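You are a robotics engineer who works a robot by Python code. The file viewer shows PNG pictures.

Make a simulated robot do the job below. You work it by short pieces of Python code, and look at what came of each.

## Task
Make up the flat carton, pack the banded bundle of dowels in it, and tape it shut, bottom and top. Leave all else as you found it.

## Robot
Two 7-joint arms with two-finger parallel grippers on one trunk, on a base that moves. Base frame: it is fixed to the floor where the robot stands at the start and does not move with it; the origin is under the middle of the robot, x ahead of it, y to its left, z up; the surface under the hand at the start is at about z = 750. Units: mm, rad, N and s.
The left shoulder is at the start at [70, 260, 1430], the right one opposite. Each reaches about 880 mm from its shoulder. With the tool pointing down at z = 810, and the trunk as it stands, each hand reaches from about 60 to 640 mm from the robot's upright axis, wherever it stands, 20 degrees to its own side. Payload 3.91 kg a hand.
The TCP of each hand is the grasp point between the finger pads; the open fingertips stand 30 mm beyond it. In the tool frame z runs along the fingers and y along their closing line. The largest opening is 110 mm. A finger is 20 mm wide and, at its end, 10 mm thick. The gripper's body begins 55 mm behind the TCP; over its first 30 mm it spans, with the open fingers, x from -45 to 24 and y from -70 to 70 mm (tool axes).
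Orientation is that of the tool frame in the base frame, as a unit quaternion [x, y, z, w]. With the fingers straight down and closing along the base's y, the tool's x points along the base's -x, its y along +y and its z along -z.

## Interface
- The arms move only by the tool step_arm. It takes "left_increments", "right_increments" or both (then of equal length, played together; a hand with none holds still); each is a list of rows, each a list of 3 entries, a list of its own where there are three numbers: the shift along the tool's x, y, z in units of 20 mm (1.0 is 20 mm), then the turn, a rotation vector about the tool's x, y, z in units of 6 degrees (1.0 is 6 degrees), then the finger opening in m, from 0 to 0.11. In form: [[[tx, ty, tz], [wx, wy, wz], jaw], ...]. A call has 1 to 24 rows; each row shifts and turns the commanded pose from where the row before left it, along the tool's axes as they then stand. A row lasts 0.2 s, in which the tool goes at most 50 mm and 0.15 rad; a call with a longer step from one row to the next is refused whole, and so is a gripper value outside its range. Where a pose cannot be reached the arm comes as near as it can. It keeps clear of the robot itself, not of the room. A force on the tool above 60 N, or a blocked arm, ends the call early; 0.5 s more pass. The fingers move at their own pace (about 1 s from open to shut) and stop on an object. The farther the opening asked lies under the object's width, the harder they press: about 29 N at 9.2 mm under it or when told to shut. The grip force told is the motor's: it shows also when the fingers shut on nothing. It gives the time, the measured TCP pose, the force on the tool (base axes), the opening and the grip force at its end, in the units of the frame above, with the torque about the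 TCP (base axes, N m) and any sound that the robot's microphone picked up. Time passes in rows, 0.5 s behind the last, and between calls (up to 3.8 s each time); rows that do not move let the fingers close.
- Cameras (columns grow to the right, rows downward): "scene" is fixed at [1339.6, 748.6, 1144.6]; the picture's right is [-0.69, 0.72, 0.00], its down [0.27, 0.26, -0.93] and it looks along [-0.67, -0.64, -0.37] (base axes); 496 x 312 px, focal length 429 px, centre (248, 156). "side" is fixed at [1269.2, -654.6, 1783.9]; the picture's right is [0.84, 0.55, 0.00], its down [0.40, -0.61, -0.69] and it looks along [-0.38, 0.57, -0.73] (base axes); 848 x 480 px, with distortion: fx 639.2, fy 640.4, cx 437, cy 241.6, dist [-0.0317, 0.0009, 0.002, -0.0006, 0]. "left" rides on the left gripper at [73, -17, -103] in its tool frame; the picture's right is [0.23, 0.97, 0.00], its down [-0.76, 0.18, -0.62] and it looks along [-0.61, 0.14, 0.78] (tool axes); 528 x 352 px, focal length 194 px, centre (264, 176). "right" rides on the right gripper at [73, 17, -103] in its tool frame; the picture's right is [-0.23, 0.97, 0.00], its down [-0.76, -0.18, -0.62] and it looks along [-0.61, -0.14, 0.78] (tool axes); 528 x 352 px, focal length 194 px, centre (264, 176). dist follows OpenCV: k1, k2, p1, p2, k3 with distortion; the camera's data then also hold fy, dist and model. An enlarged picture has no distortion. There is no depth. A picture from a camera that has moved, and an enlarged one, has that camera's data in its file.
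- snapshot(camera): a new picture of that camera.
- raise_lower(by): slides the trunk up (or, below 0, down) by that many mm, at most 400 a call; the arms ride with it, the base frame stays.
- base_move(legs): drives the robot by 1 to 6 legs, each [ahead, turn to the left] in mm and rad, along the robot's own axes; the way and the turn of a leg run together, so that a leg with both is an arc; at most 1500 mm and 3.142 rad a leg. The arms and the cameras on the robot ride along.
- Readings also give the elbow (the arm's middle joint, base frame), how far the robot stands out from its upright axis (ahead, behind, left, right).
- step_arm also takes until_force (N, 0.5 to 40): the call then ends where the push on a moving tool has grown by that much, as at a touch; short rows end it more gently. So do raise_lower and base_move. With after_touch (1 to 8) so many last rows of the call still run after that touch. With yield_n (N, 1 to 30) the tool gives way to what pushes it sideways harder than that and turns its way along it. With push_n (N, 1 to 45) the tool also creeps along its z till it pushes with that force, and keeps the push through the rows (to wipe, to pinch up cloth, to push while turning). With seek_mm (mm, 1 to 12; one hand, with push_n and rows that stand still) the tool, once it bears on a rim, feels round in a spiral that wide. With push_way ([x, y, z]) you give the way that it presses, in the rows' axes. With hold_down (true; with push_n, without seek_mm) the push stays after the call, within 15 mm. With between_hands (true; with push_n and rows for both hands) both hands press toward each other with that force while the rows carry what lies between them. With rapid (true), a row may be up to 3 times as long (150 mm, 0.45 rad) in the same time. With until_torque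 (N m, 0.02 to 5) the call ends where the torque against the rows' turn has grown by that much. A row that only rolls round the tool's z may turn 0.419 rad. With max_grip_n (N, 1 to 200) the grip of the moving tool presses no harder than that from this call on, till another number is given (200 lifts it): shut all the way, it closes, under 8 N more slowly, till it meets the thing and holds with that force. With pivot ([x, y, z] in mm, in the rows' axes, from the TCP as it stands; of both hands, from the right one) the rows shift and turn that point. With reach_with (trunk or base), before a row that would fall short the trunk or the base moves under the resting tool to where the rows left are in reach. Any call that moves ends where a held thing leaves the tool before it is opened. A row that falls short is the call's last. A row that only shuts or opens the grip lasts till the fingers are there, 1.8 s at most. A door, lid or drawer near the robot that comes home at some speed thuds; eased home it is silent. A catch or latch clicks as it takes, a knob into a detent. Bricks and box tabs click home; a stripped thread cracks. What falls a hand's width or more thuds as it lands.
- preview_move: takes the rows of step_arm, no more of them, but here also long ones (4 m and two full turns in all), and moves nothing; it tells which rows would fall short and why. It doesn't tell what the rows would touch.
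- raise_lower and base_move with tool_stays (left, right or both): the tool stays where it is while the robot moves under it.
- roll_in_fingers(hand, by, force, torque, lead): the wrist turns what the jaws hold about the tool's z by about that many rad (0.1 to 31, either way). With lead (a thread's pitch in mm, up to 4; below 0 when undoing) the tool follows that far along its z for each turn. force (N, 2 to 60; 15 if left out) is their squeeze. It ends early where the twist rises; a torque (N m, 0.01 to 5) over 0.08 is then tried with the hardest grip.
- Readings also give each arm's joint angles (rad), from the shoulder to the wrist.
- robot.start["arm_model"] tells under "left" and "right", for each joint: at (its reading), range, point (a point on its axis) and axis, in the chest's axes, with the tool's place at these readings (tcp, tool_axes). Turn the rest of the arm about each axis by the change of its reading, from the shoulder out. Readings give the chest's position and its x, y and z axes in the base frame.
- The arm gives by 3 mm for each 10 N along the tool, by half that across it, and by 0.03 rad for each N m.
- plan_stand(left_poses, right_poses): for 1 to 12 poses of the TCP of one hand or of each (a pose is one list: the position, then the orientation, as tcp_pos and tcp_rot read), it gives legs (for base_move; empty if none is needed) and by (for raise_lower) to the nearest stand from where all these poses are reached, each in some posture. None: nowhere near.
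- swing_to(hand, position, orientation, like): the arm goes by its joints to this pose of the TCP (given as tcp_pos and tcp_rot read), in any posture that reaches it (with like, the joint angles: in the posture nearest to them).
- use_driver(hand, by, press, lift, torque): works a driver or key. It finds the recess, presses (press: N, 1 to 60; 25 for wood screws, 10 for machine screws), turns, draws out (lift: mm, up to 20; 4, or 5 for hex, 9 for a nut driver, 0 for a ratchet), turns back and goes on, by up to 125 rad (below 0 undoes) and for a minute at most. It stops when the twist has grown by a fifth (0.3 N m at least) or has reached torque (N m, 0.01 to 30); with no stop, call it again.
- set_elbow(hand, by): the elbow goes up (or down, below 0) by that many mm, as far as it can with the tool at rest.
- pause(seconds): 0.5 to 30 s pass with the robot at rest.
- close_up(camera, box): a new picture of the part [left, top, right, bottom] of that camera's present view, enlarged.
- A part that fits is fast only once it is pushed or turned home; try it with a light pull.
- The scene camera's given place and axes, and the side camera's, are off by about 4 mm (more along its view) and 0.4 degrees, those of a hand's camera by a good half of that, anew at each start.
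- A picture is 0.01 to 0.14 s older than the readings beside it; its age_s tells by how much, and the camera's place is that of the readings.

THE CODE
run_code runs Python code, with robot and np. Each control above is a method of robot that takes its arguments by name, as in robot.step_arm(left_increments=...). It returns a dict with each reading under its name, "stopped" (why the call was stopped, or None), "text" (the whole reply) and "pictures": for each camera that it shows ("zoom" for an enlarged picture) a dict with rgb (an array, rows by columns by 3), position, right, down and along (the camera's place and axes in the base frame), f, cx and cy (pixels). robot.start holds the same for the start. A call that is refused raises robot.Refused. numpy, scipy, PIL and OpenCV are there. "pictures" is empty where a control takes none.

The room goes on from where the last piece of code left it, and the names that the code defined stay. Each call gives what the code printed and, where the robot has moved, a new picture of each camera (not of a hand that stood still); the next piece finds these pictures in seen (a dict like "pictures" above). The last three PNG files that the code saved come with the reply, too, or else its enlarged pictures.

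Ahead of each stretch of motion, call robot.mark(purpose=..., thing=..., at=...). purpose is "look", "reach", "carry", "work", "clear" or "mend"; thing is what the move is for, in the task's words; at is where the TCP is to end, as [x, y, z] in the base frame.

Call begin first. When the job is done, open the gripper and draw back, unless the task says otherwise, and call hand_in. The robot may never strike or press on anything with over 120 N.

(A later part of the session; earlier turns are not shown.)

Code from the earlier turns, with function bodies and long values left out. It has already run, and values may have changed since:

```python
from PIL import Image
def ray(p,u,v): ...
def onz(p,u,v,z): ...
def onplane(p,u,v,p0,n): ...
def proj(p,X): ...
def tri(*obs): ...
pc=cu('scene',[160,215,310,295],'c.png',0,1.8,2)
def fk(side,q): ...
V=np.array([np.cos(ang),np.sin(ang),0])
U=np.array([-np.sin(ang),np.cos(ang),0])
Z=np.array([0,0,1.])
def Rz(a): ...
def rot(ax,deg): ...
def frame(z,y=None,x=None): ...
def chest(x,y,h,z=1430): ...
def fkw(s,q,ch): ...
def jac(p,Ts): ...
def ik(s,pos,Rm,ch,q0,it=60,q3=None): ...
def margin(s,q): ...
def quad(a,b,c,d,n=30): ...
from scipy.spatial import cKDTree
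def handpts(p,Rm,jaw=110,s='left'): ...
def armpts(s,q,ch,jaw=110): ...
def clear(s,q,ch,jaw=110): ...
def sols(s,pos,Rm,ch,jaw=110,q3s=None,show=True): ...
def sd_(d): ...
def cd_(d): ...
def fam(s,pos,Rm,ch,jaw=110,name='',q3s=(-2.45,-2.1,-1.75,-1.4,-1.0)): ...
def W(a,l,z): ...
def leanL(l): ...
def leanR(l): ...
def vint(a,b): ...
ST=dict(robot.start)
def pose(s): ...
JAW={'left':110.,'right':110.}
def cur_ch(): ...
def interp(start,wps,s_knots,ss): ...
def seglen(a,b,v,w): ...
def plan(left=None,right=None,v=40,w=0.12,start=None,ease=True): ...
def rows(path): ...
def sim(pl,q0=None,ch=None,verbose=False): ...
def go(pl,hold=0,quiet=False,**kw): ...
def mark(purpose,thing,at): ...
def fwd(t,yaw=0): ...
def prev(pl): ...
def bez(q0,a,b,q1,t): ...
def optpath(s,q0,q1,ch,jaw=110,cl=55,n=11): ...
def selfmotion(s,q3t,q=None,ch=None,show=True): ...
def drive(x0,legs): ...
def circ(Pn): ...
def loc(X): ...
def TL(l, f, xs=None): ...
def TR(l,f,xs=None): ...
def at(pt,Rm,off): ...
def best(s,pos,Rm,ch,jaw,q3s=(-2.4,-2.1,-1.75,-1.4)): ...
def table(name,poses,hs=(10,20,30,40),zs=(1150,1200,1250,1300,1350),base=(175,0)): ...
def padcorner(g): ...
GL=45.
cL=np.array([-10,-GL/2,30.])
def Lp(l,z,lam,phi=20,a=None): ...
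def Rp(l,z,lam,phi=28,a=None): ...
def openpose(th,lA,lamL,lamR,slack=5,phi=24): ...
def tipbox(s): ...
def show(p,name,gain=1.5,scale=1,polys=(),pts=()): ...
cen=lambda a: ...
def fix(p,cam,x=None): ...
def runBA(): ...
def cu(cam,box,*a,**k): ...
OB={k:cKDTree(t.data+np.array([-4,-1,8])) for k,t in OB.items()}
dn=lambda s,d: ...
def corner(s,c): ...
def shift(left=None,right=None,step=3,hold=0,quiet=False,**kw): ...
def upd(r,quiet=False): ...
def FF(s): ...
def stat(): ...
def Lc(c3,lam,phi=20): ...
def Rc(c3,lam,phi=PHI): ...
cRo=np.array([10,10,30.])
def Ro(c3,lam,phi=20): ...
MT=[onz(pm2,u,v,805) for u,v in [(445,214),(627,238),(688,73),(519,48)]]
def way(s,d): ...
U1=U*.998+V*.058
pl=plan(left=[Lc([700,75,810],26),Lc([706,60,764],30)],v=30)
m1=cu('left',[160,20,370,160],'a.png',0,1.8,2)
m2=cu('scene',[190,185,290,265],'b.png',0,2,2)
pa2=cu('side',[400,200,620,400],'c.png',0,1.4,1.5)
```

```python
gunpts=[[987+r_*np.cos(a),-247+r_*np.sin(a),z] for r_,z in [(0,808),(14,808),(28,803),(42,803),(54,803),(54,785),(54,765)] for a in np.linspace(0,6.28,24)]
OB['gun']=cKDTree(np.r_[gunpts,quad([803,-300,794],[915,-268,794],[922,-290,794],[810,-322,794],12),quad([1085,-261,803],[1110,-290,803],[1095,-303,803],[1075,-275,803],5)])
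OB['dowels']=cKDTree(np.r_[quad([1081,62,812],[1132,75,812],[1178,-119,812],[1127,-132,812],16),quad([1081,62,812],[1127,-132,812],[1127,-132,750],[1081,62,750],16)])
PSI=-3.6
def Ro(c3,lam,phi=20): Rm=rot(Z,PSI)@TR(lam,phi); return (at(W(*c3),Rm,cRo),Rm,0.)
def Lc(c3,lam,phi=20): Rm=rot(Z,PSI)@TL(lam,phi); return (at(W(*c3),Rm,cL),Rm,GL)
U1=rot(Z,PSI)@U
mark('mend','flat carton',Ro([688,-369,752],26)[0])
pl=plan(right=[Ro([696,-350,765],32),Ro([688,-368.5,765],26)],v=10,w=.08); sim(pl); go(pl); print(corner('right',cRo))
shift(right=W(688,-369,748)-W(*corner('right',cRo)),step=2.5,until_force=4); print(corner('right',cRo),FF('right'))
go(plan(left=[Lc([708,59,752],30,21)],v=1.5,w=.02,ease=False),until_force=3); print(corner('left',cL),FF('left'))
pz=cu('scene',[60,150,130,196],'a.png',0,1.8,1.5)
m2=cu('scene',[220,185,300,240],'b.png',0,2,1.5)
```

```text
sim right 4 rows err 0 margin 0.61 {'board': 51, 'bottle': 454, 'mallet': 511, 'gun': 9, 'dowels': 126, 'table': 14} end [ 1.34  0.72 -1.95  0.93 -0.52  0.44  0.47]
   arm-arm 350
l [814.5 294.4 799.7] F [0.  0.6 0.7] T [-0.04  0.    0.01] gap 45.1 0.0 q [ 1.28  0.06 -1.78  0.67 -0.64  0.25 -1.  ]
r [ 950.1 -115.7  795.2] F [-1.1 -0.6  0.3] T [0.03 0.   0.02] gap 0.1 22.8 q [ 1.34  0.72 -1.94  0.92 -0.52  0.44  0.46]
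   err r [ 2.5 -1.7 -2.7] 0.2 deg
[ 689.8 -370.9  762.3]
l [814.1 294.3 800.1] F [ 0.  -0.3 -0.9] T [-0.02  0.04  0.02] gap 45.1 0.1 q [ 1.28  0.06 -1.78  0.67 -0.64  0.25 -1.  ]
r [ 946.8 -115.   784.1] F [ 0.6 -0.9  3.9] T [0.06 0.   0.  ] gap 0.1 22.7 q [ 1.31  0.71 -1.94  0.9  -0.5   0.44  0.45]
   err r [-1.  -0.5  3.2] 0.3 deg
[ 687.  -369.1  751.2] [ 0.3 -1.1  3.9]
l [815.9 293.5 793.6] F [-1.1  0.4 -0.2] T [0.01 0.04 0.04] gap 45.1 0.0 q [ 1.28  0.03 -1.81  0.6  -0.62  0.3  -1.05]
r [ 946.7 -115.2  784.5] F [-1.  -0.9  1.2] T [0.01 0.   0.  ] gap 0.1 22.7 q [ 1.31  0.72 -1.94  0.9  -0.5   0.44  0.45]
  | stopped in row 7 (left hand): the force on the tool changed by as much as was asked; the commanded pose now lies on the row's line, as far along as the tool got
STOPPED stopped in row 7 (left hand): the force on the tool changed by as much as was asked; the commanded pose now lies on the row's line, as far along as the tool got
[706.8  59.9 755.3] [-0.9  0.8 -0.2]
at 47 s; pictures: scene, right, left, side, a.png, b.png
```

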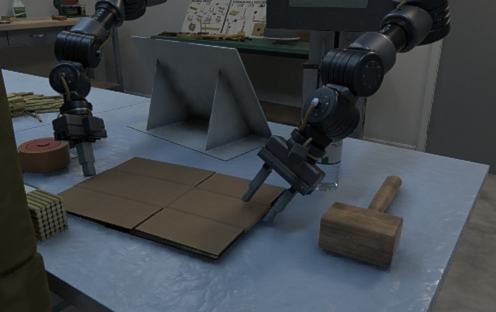

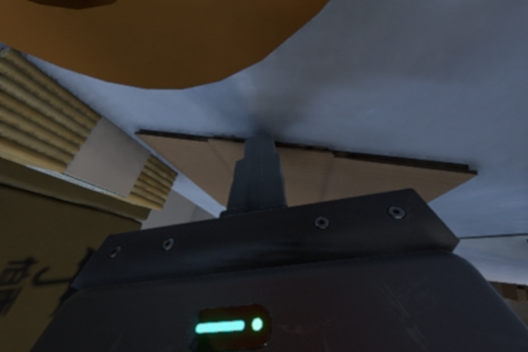

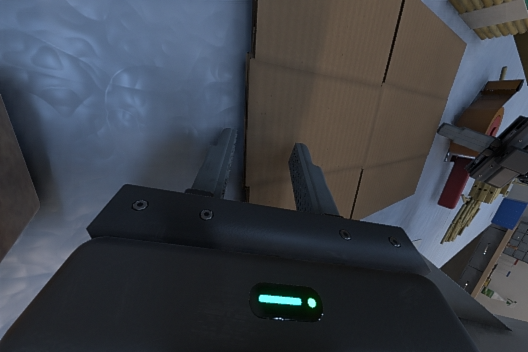

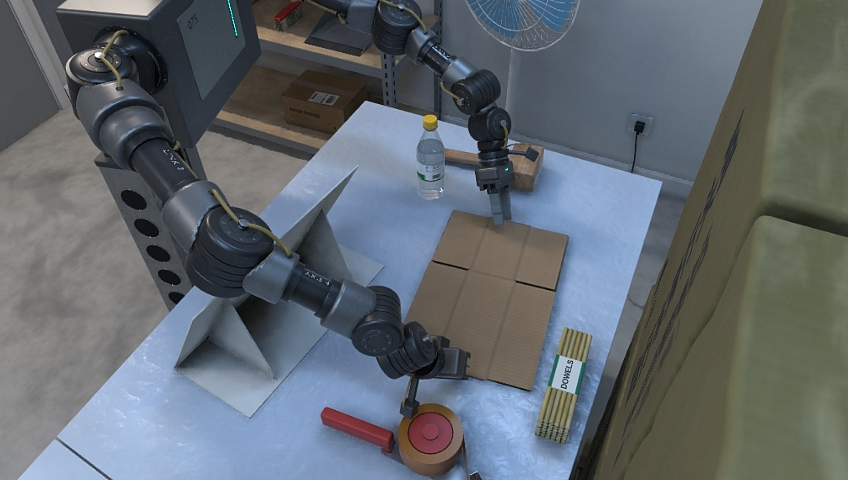

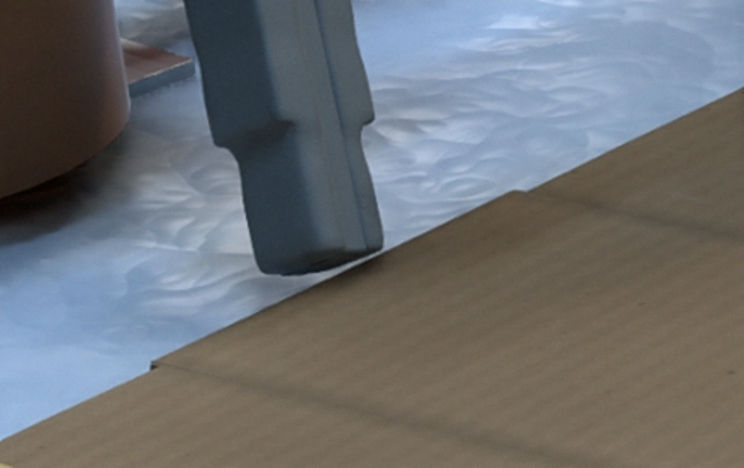

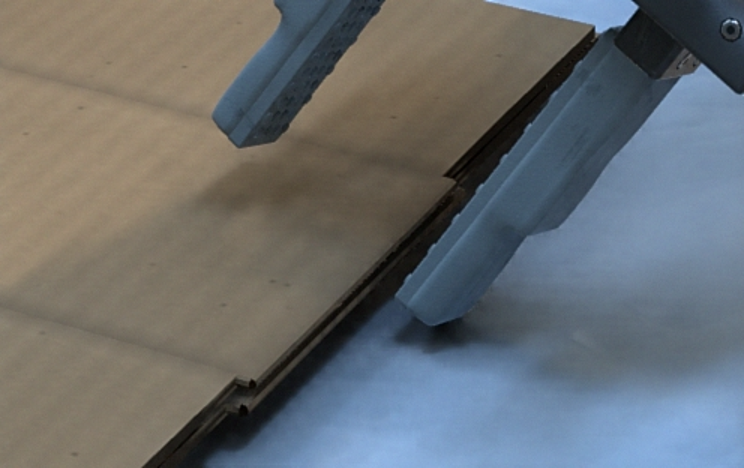

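```python
def stat(): print('   L',corner('left',cL),FF('left'),' R',corner('right',cRo),FF('right'),'d %.1f'%np.linalg.norm(corner('left',cL)-corner('right',cRo)))
mark('work','flat carton',Lc([708,45,995],32)[0])
shift(left=-U1*19-Z*.3,step=2,until_force=9); stat()
m2=cu('scene',[215,185,295,240],'b.png',0,2,1.5)
```

```text
l [819.5 277.9 792.4] F [-1.8  6.2  0. ] T [0.19 0.04 0.09] gap 45.9 2.9 q [ 1.28 -0.01 -1.82  0.57 -0.63  0.3  -1.04]
r [ 948.  -116.8  785.8] F [ 0.9 -5.1  2.6] T [-0.07 -0.04 -0.01] gap 0.1 22.7 q [ 1.31  0.72 -1.94  0.91 -0.5   0.44  0.45]
   err l [-1.8  2.6 -0.9] 0.6 deg
   L [704.9  44.4 754.1] [0.4 6.4 0. ]  R [ 687.5 -371.3  752.9] [-0.9 -5.1  2.6] d 416.1
at 50 s; pictures: scene, left, side, b.png
```

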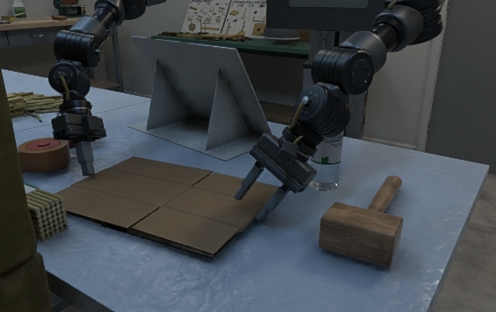

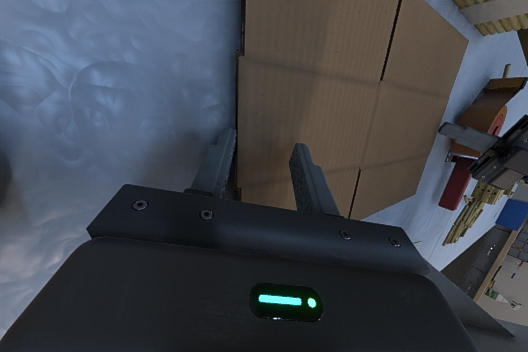

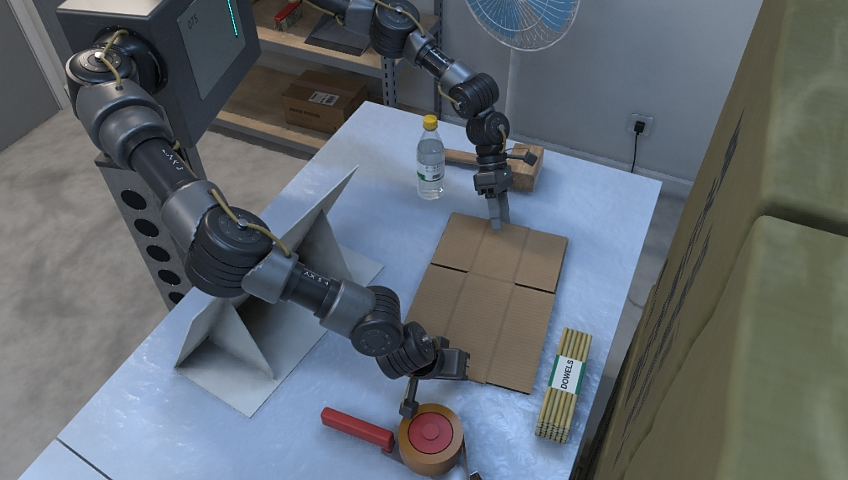

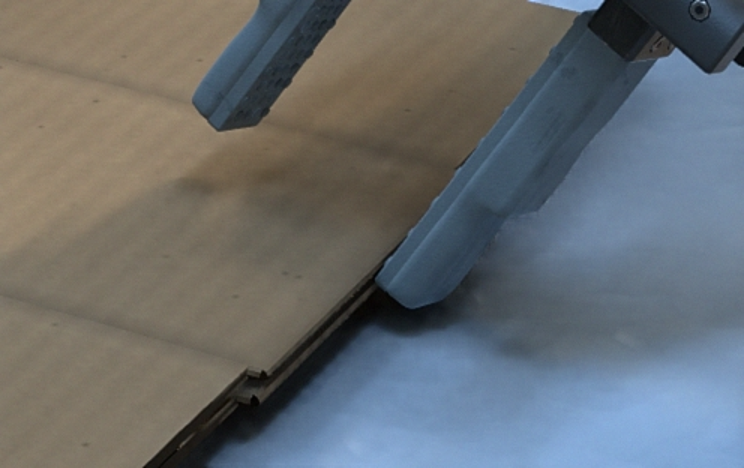

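```python
shift(left=-U1*4+Z*30,right=U1*1.5-Z*1.0,step=6,hold=2); stat()
m2=cu('scene',[50,140,310,290],'b.png',0,2,2)
m1=cu('left',[160,60,340,180],'a.png',0,1.8,1.5)
```

```text
l [822.7 278.2 823.1] F [-1.9  6.1  0.1] T [0.26 0.05 0.1 ] gap 45.9 3.2 q [ 1.33  0.03 -1.78  0.67 -0.67  0.25 -1.01]
r [ 947.6 -117.8  785.1] F [ 2.7 -7.9  4.8] T [-0.18 -0.09 -0.01] gap 0.1 22.4 q [ 1.31  0.72 -1.94  0.91 -0.5   0.43  0.45]
  | left_mean force: [-2.24, 7.05, 0.0] / right_mean force: [3.23, -7.44, 4.47]
   err l [2.1 4.1 0.7] 0.2 deg
   err r [ 0.  -2.4  0.3] 0.4 deg
   L [708.   43.6 784.8] [0.3 6.4 0.1]  R [ 686.8 -372.4  752.2] [-0.2 -8.3  4.8] d 417.8
at 52 s; pictures: scene, left, side, b.png, a.png
```

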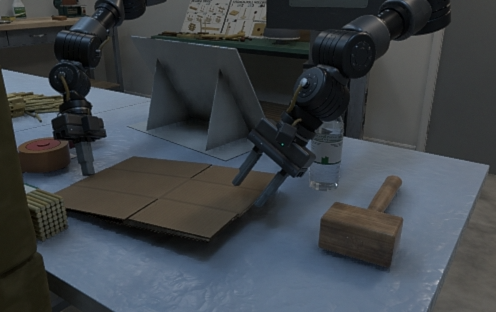

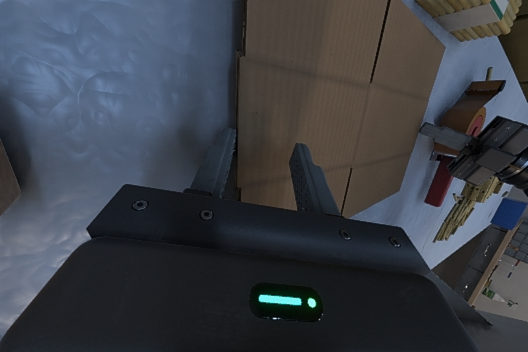

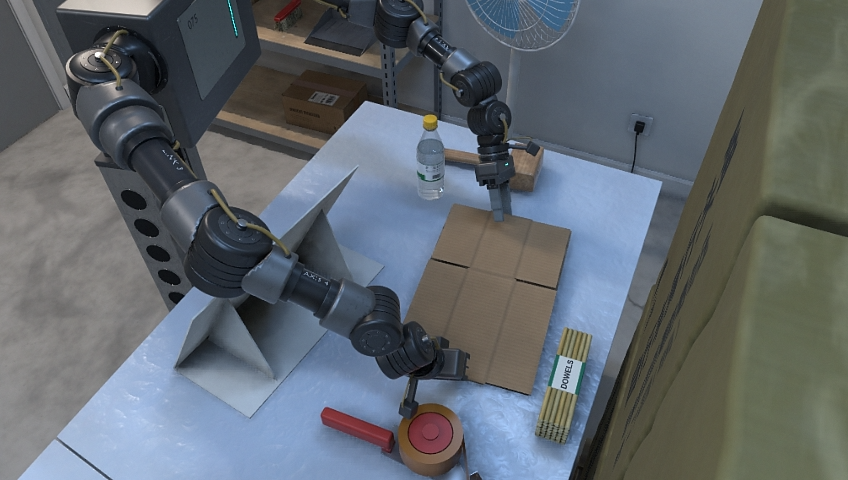

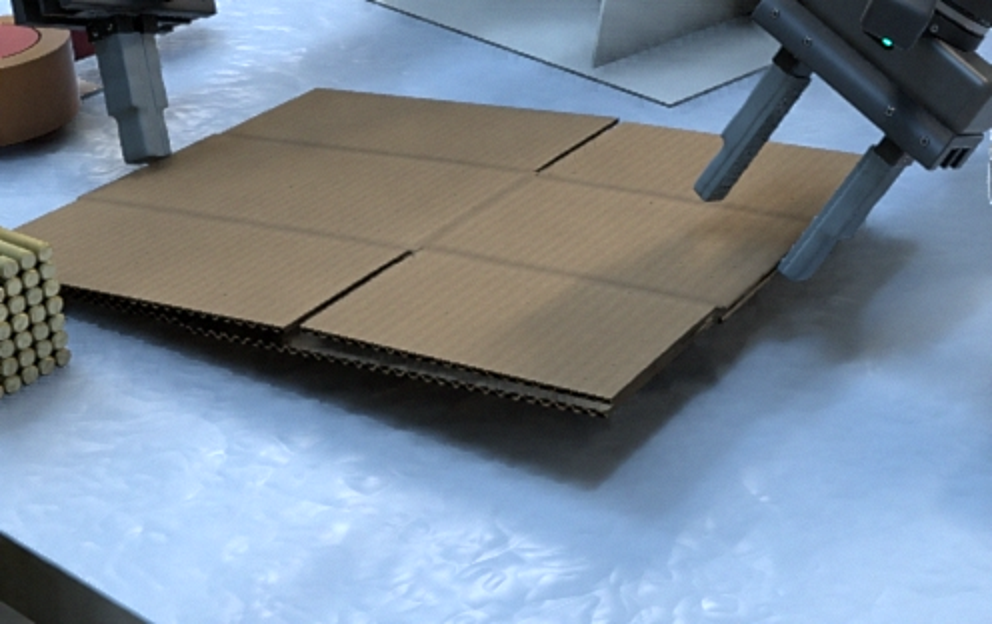

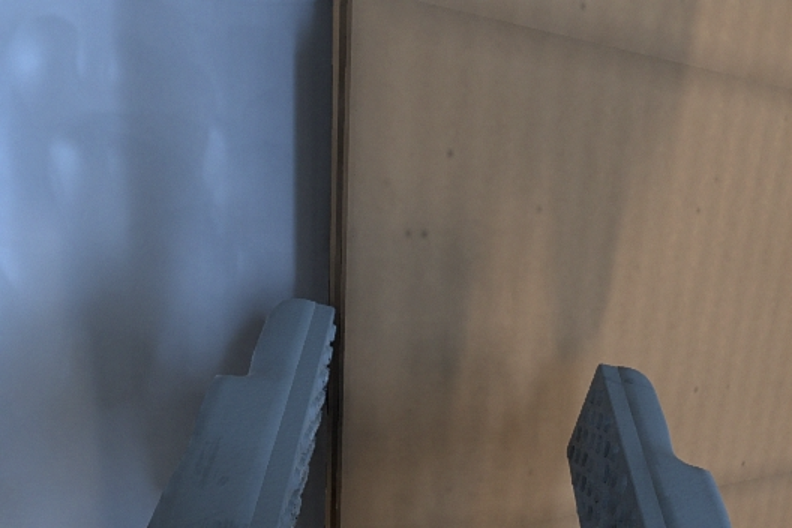

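```python
z1=cu('scene',[90,195,172,247],'a.png',0,3.2,2)
z2=cu('scene',[185,195,267,250],'b.png',0,3.2,2)
im=np.clip(pc['rgb'].astype(float)*3.2,0,255).astype(np.uint8)[90:190,0:160]
Image.fromarray(im).resize((960,600),Image.BICUBIC).save('c.png')
```

```text
at 52 s; pictures: a.png, b.png, c.png
```

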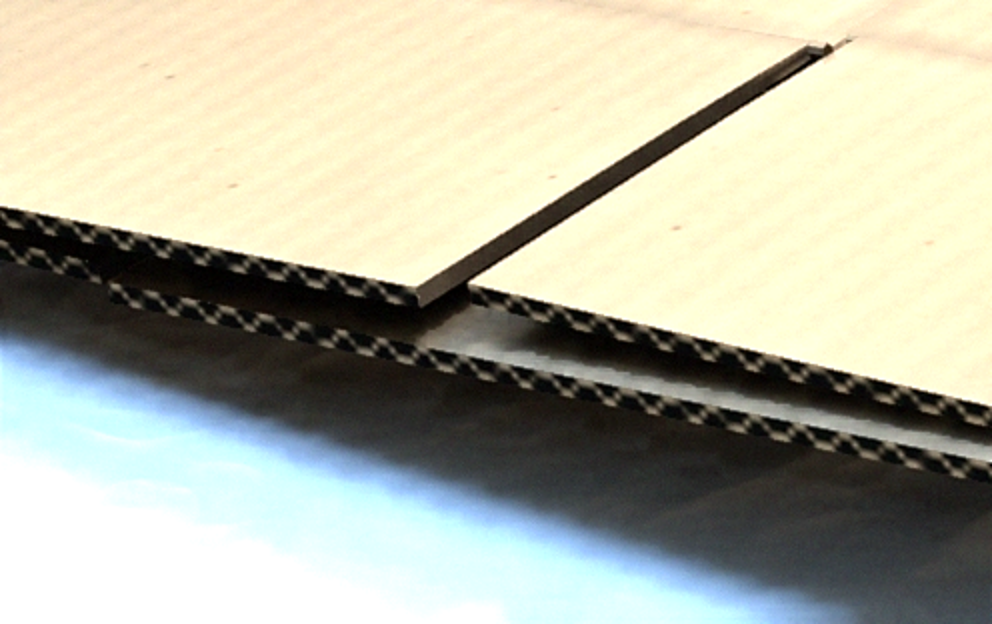

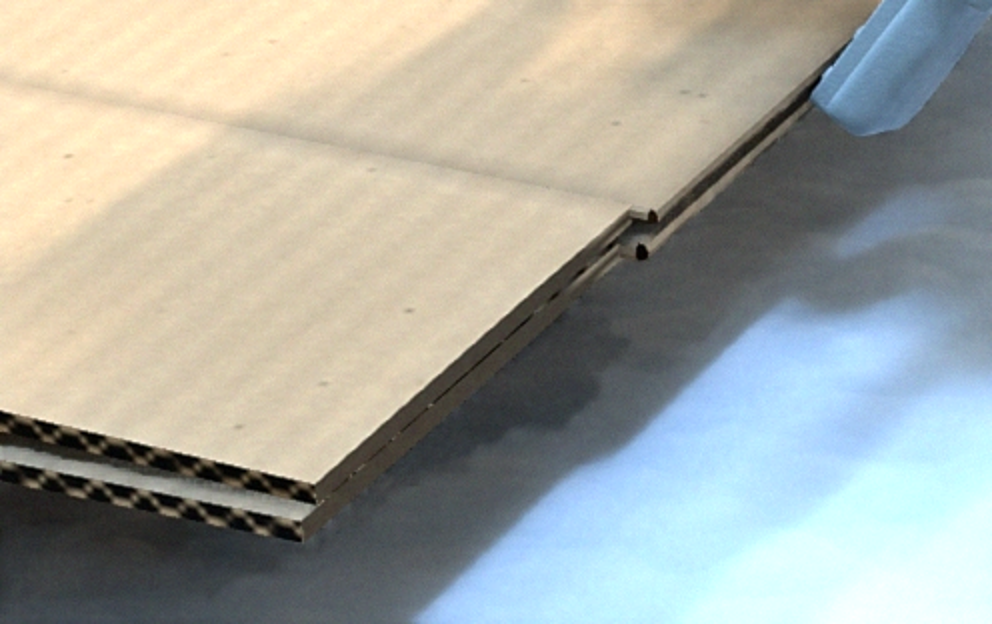

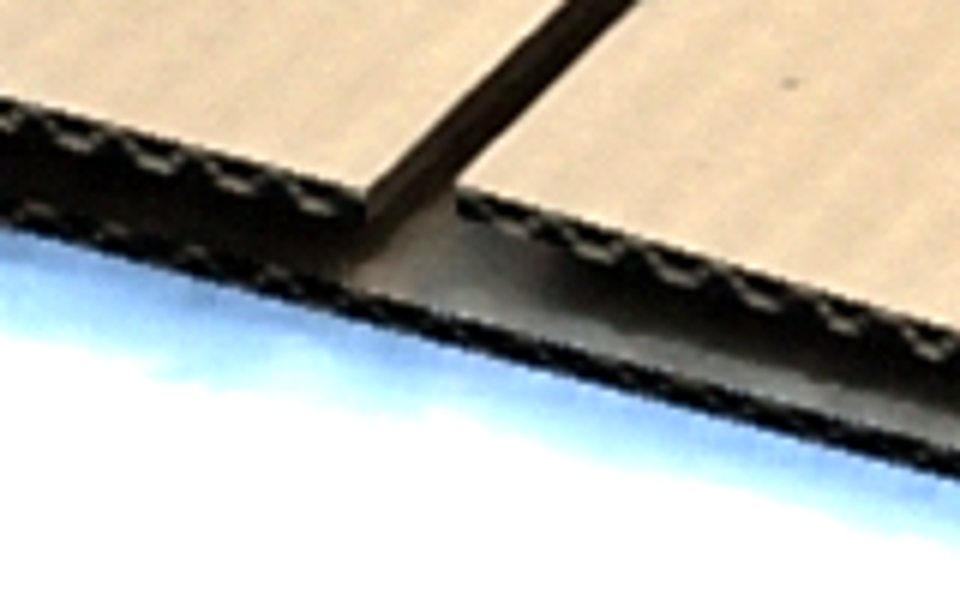

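```python
shift(left=-U1*6+Z*5,right=U1*3-Z*2.0,step=2.5,hold=2); stat()
z1=cu('scene',[90,193,172,245],'a.png',0,3.2,2)
m2r=cu('right',[165,70,375,210],'c.png',0,2.2,1.5)
```

```text
l [822.9 276.1 827.9] F [-3.4 13.6  0.7] T [0.54 0.14 0.2 ] gap 47.2 6.1 q [ 1.34  0.04 -1.77  0.71 -0.68  0.22 -1.  ]
r [ 947.4 -117.7  784.7] F [  5.6 -14.2   5.7] T [-0.27 -0.17 -0.03] gap 0.1 22.5 q [ 1.31  0.72 -1.94  0.92 -0.5   0.41  0.46]
  | left_mean force: [-4.4, 14.44, 0.81] / right_mean force: [5.61, -13.38, 6.44]
   err l [-1.5  3.7 -0.2] 0.6 deg
   err r [ 0.7 -2.8  1.6] 0.5 deg
   L [707.5  41.9 789.7] [ 1.5 13.9  0.7]  R [ 686.8 -372.4  751.8] [  0.4 -15.3   5.7] d 416.5
at 53 s; pictures: scene, left, side, a.png, c.png
```

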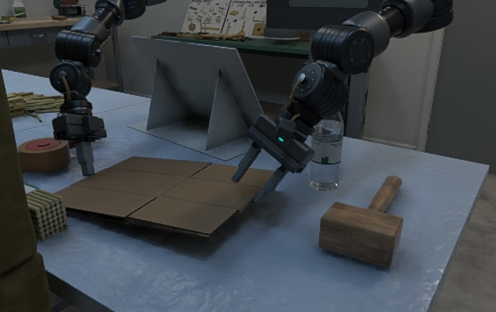

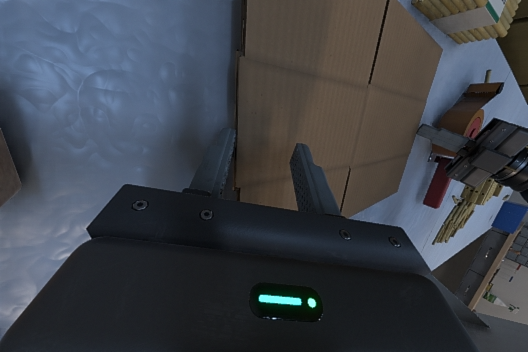

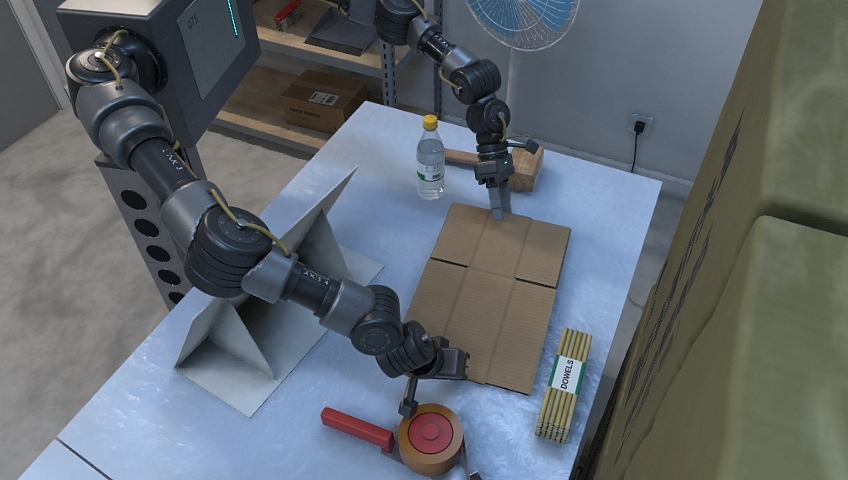

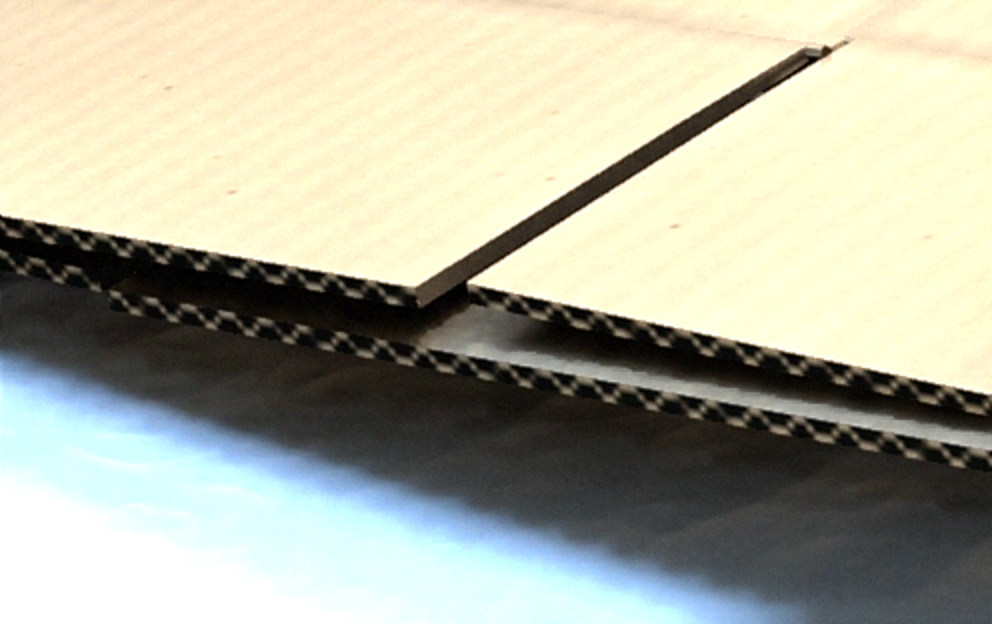

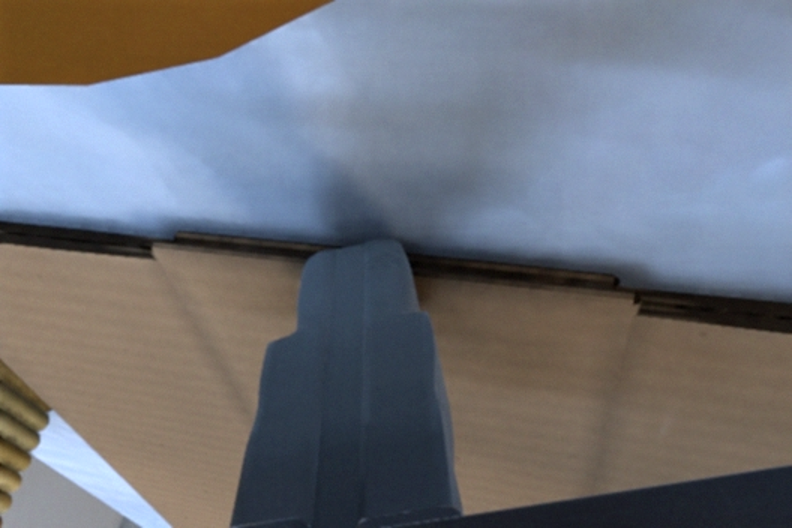

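```python
z14=z1
shift(left=-U1*11+Z*2,right=U1*6-Z*2.5,step=2.5,hold=2); stat()
z1=cu('scene',[90,192,172,244],'a.png',0,3.2,2)
m1=cu('left',[160,60,340,180],'b.png',0,1.8,1.5)
```

```text
l [823.3 272.7 830.8] F [-6.3 25.   2.1] T [0.94 0.24 0.42] gap 49.1 11.3 q [ 1.34  0.02 -1.77  0.71 -0.7   0.2  -0.98]
r [ 946.8 -116.8  785.3] F [  5.6 -21.6  11.9] T [-0.54 -0.14 -0.07] gap 0.1 22.4 q [ 1.32  0.72 -1.94  0.92 -0.51  0.4   0.46]
  | left_mean force: [-7.7, 25.34, 2.09] / right_mean force: [5.64, -21.55, 11.87]
   err l [-2.7  7.1  0.9] 1.3 deg
   err r [ 1.1 -4.9  3.1] 0.7 deg
   L [706.7  39.3 792.7] [ 2.7 25.6  2.1]  R [ 686.5 -371.8  752.3] [ -2.2 -22.2  11.9] d 413.6
at 54 s; pictures: scene, side, a.png, b.png
```

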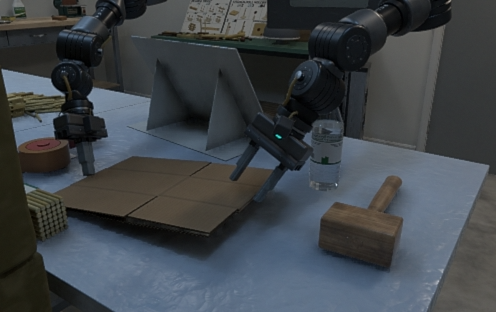

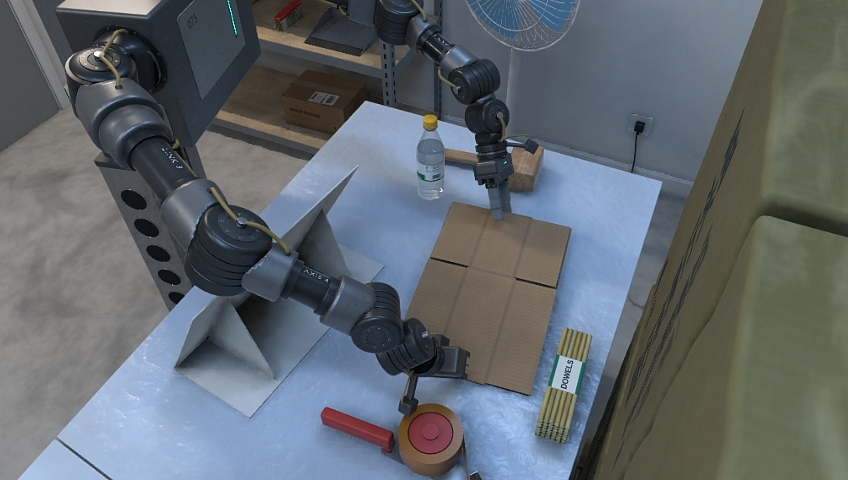

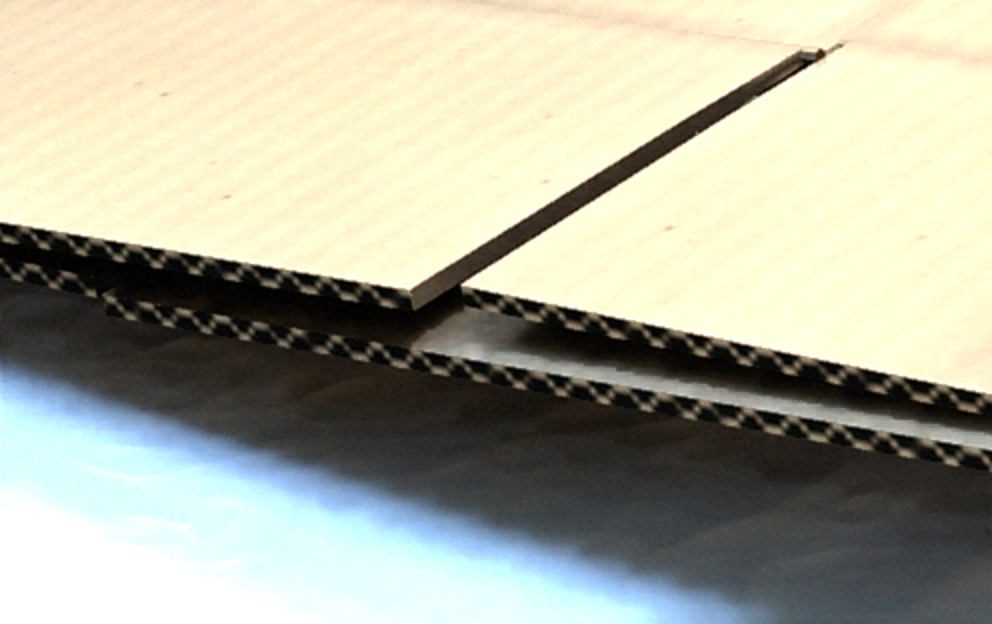

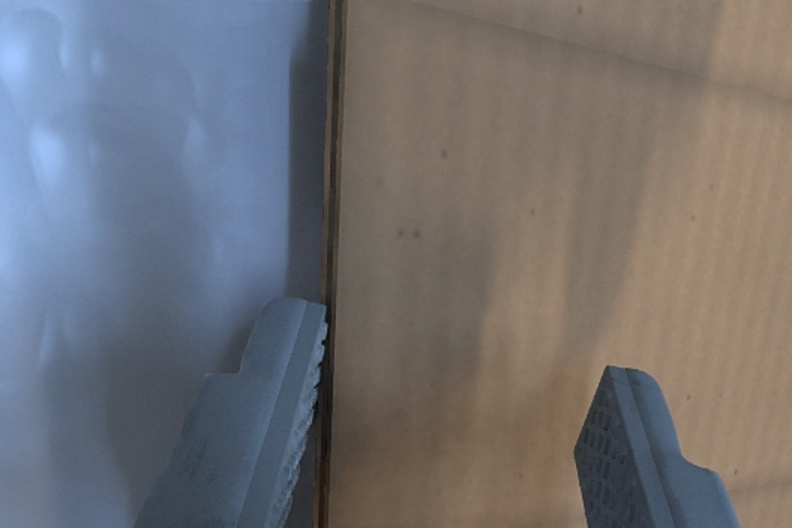

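```python
def TRc(lam,phi): return rot(Z,PSI)@TR(lam,phi)
def TLc(lam,phi,xs=None): return rot(Z,PSI)@TL(lam,phi,xs)
GR=40
for lam,phi,l in [(0,20,-215),(0,25,-215),(0,30,-215),(0,30,-280),(0,35,-280)]:
    Rm=TRc(lam,phi); a=573+(l+215)*.063
    table('hook %d %d %d'%(lam,phi,l),[('left',at(W(700,36,757),TLc(10,25),[-10,-10,30]),TLc(10,25),0),('right',at(W(a,l,756),Rm,[0,GR/2,30]),Rm,GR)],hs=(15,23),zs=(1216,1260,1300,1340),base=(169,-2))
```

```text
== hook 0 20 -215
 h 15 1216:  41(1.0)/  55(1.5)  1260:  39(0.8)/  56(1.4)  1300:  36(0.7)/  55(1.3)  1340:  32(0.4)/  53(1.1)
 h 23 1216:  35(0.6)/  59(1.6)  1260:  32(0.5)/  59(1.5)  1300:  --     /  59(1.4)  1340:  --     /  59(1.3)
== hook 0 25 -215
 h 15 1216:  41(1.0)/  40(1.5)  1260:  39(0.8)/  41(1.4)  1300:  36(0.7)/  40(1.3)  1340:  32(0.4)/  37(1.2)
 h 23 1216:  35(0.6)/  48(1.7)  1260:  32(0.5)/  48(1.6)  1300:  --     /  48(1.5)  1340:  --     /  46(1.4)
== hook 0 30 -215
 h 15 1216:  41(1.0)/  28(1.6)  1260:  39(0.8)/  26(1.5)  1300:  36(0.7)/  24(1.4)  1340:  32(0.4)/  21(1.3)
 h 23 1216:  35(0.6)/  32(1.7)  1260:  32(0.5)/  32(1.6)  1300:  --     /  32(1.5)  1340:  --     /  28(1.4)
== hook 0 30 -280
 h 15 1216:  41(1.0)/  39(1.6)  1260:  39(0.8)/  38(1.5)  1300:  36(0.7)/  36(1.4)  1340:  32(0.4)/  32(1.3)
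 h 23 1216:  35(0.6)/  45(1.8)  1260:  32(0.5)/  45(1.7)  1300:  --     /  42(1.6)  1340:  --     /  39(1.5)
== hook 0 35 -280
 h 15 1216:  41(1.0)/  24(1.7)  1260:  39(0.8)/  22(1.6)  1300:  36(0.7)/  19(1.5)  1340:  32(0.4)/  16(1.4)
 h 23 1216:  35(0.6)/  30(1.8)  1260:  32(0.5)/  29(1.7)  1300:  --     /  26(1.6)  1340:  --     /  23(1.5)
at 54 s; pictures: none, as the robot has not moved
```

```python
cH=np.array([0,GR/2,30.]); cLo=np.array([-10,-GL/2-10,30.])
def Rh(c3,phi,g=GR,lam=0): Rm=TRc(lam,phi); return (at(W(*c3),Rm,[0,g/2,30]),Rm,g)
def Lo(c3,lam=30,phi=21): Rm=TLc(lam,phi); return (at(W(*c3),Rm,cLo),Rm,GL)
mark('mend','flat carton',Lo([708,42,757])[0])
def rel(s,*ds): p,Rm=pose(s); return [(p+np.array(d),Rm,JAW[s]) for d in ds]
go(plan(left=rel('left',U1*17-Z*6,U1*22-Z*35,U1*31-Z*36),right=rel('right',-U1*9+Z*4,-U1*11+Z*5,-U1*12+Z*6),v=10)); stat()
pl=plan(right=[Ro([680,-365,785],22),Rh([585,-245,800],25),Rh([562,-232,775],27)],left=[Lo([708,64,766]),Lo([708,50,768]),Lo([708,41,764])],v=35); sim(pl,verbose=True);
```

```text
l [820.1 284.7 792.5] F [-1.5  0.5  0.3] T [-0.03 -0.04 -0.01] gap 44.6 0.0 q [ 1.27  0.   -1.82  0.56 -0.62  0.32 -1.06]
r [ 947.3 -118.4  785.8] F [-0.3 -0.5  5.2] T [ 0.03  0.   -0.03] gap 0.1 23.1 q [ 1.31  0.72 -1.93  0.9  -0.51  0.44  0.45]
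   err l [  5.6 -17.7  -2.3] 2.9 deg
   err r [-2.9  9.9 -5.5] 1.9 deg
   L [707.9  50.  754.2] [-1.2  1.   0.3]  R [ 686.3 -372.4  752.9] [-0.5 -0.4  5.2] d 423.0
    [817. 288. 804.] [ 1.29  0.04 -1.79  0.63 -0.64  0.29 -1.05] 0 {'board': 283, 'bottle': 54, 'mallet': 39, 'gun': 465, 'dowels': 307, 'table': 13}
    [816. 289. 810.] [ 1.3   0.05 -1.78  0.67 -0.65  0.28 -1.05] 0 {'board': 282, 'bottle': 58, 'mallet': 41, 'gun': 467, 'dowels': 309, 'table': 19}
    [817. 287. 810.] [ 1.3   0.05 -1.78  0.67 -0.65  0.28 -1.05] 0 {'board': 281, 'bottle': 58, 'mallet': 43, 'gun': 465, 'dowels': 308, 'table': 20}
    [818. 284. 811.] [ 1.3   0.04 -1.78  0.66 -0.65  0.28 -1.04] 0 {'board': 279, 'bottle': 57, 'mallet': 46, 'gun': 462, 'dowels': 305, 'table': 20}
    [819. 281. 811.] [ 1.3   0.03 -1.79  0.65 -0.65  0.28 -1.04] 0 {'board': 277, 'bottle': 55, 'mallet': 49, 'gun': 458, 'dowels': 302, 'table': 21}
    [821. 276. 811.] [ 1.3   0.02 -1.79  0.64 -0.65  0.28 -1.04] 0 {'board': 274, 'bottle': 54, 'mallet': 53, 'gun': 453, 'dowels': 298, 'table': 21}
    [823. 271. 809.] [ 1.3   0.   -1.79  0.62 -0.65  0.29 -1.04] 0 {'board': 271, 'bottle': 50, 'mallet': 57, 'gun': 448, 'dowels': 293, 'table': 19}
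    [824. 268. 807.] [ 1.3  -0.01 -1.8   0.6  -0.64  0.29 -1.04] 0 {'board': 267, 'bottle': 48, 'mallet': 59, 'gun': 444, 'dowels': 290, 'table': 17}
sim left 8 rows err 0 margin 0.39 {'board': 267, 'bottle': 48, 'mallet': 39, 'gun': 444, 'dowels': 290, 'table': 13} end [ 1.3  -0.01 -1.8   0.6  -0.64  0.29 -1.04]
    [ 943. -115.  807.] [ 1.37  0.75 -1.93  1.01 -0.56  0.35  0.48] 0 {'board': 77, 'bottle': 458, 'mallet': 529, 'gun': 41, 'dowels': 149, 'table': 26}
    [ 930. -105.  822.] [ 1.42  0.78 -1.93  1.17 -0.62  0.19  0.54] 0 {'board': 92, 'bottle': 437, 'mallet': 517, 'gun': 66, 'dowels': 166, 'table': 41}
    [907. -86. 828.] [ 1.45  0.79 -1.93  1.35 -0.67 -0.02  0.64] 0 {'board': 100, 'bottle': 401, 'mallet': 489, 'gun': 93, 'dowels': 180, 'table': 45}
    [876. -63. 832.] [ 1.47  0.76 -1.93  1.51 -0.74 -0.22  0.77] 0 {'board': 107, 'bottle': 360, 'mallet': 455, 'gun': 129, 'dowels': 198, 'table': 47}
    [844. -42. 835.] [ 1.49  0.71 -1.93  1.63 -0.84 -0.39  0.94] 0 {'board': 92, 'bottle': 319, 'mallet': 424, 'gun': 170, 'dowels': 218, 'table': 47}
    [816. -28. 836.] [ 1.49  0.64 -1.95  1.72 -0.97 -0.52  1.12] 0 {'board': 56, 'bottle': 287, 'mallet': 402, 'gun': 203, 'dowels': 240, 'table': 47}
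    [796. -24. 823.] [ 1.46  0.62 -1.96  1.78 -0.97 -0.6   1.18] 0 {'board': 35, 'bottle': 274, 'mallet': 395, 'gun': 203, 'dowels': 258, 'table': 34}
    [787. -24. 811.] [ 1.44  0.61 -1.97  1.79 -0.95 -0.65  1.19] 0 {'board': 29, 'bottle': 269, 'mallet': 393, 'gun': 200, 'dowels': 267, 'table': 22}
sim right 8 rows err 0 margin 0.49 {'board': 29, 'bottle': 269, 'mallet': 393, 'gun': 41, 'dowels': 149, 'table': 22} end [ 1.44  0.61 -1.97  1.79 -0.95 -0.65  1.19]
   arm-arm 223
at 56 s; pictures: scene, left, side
```

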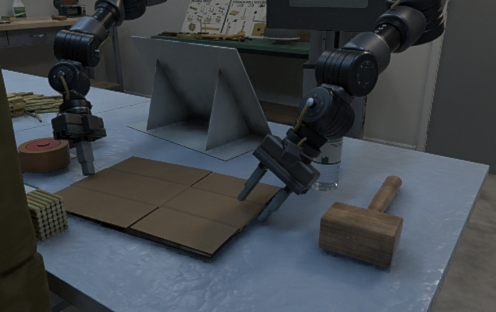

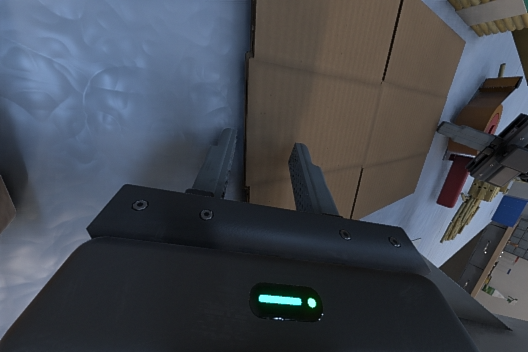

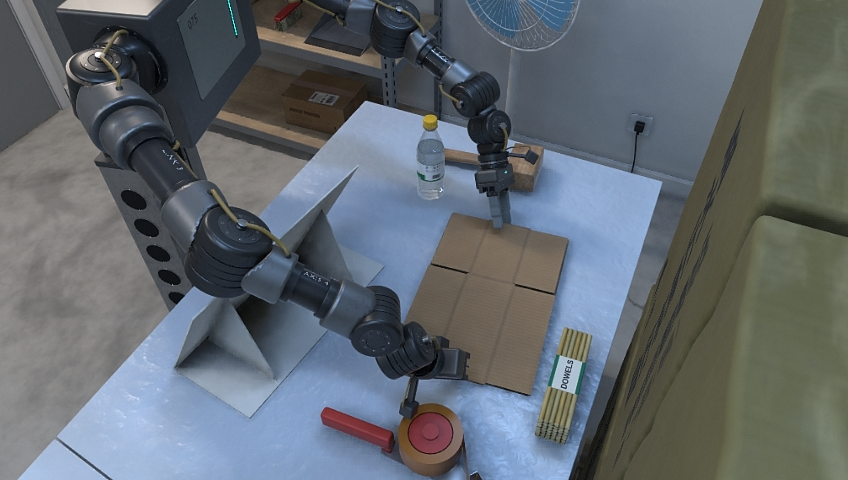

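```python
def now(): print({s:clear(s,np.array(ST[s+'_joint angles']),cur_ch(),ST[s+'_finger_gap']) for s in ('left','right')})
mark('reach','flat carton',Rh([565,-235,756],27)[0])
pl=plan(right=[Ro([680,-365,785],22),Rh([600,-260,797],24),Rh([566,-238,778],26)],left=[Lo([708,60,765]),Lo([708,48,767]),Lo([708,38,762])],v=35); go(pl); now()
print(corner('left',cLo),corner('right',cH))
m1=cu('left',[160,60,340,180],'a.png',0,1.8,1.5)
m2r=cu('right',[160,20,460,220]); show(m2r,'b.png',2,2,tipbox('right'))
z1=cu('scene',[120,0,320,200],'c.png',0,2,2)
```

```text
l [822.5 264.9 805.3] F [-1.2  0.6  0.3] T [-0.04  0.01 -0.01] gap 44.6 0.0 q [ 1.29 -0.01 -1.79  0.61 -0.64  0.27 -1.03]
r [789.2 -25.9 811.2] F [0.4 0.  0.7] T [-0.01 -0.01 -0.01] gap 39.6 0.0 q [ 1.44  0.62 -1.96  1.78 -0.96 -0.62  1.17]
   err l [-2.5  0.2  0.3] 0.4 deg
   err r [-3.7  1.7 -2.5] 0.3 deg
{'left': {'board': 264, 'bottle': 46, 'mallet': 60, 'gun': 441, 'dowels': 288, 'table': 15}, 'right': {'board': 34, 'bottle': 274, 'mallet': 396, 'gun': 198, 'dowels': 264, 'table': 23}}
[705.6  39.1 762.3] [ 563.  -235.2  775.5]
at 58 s; pictures: scene, right, left, side, a.png, b.png, c.png
```

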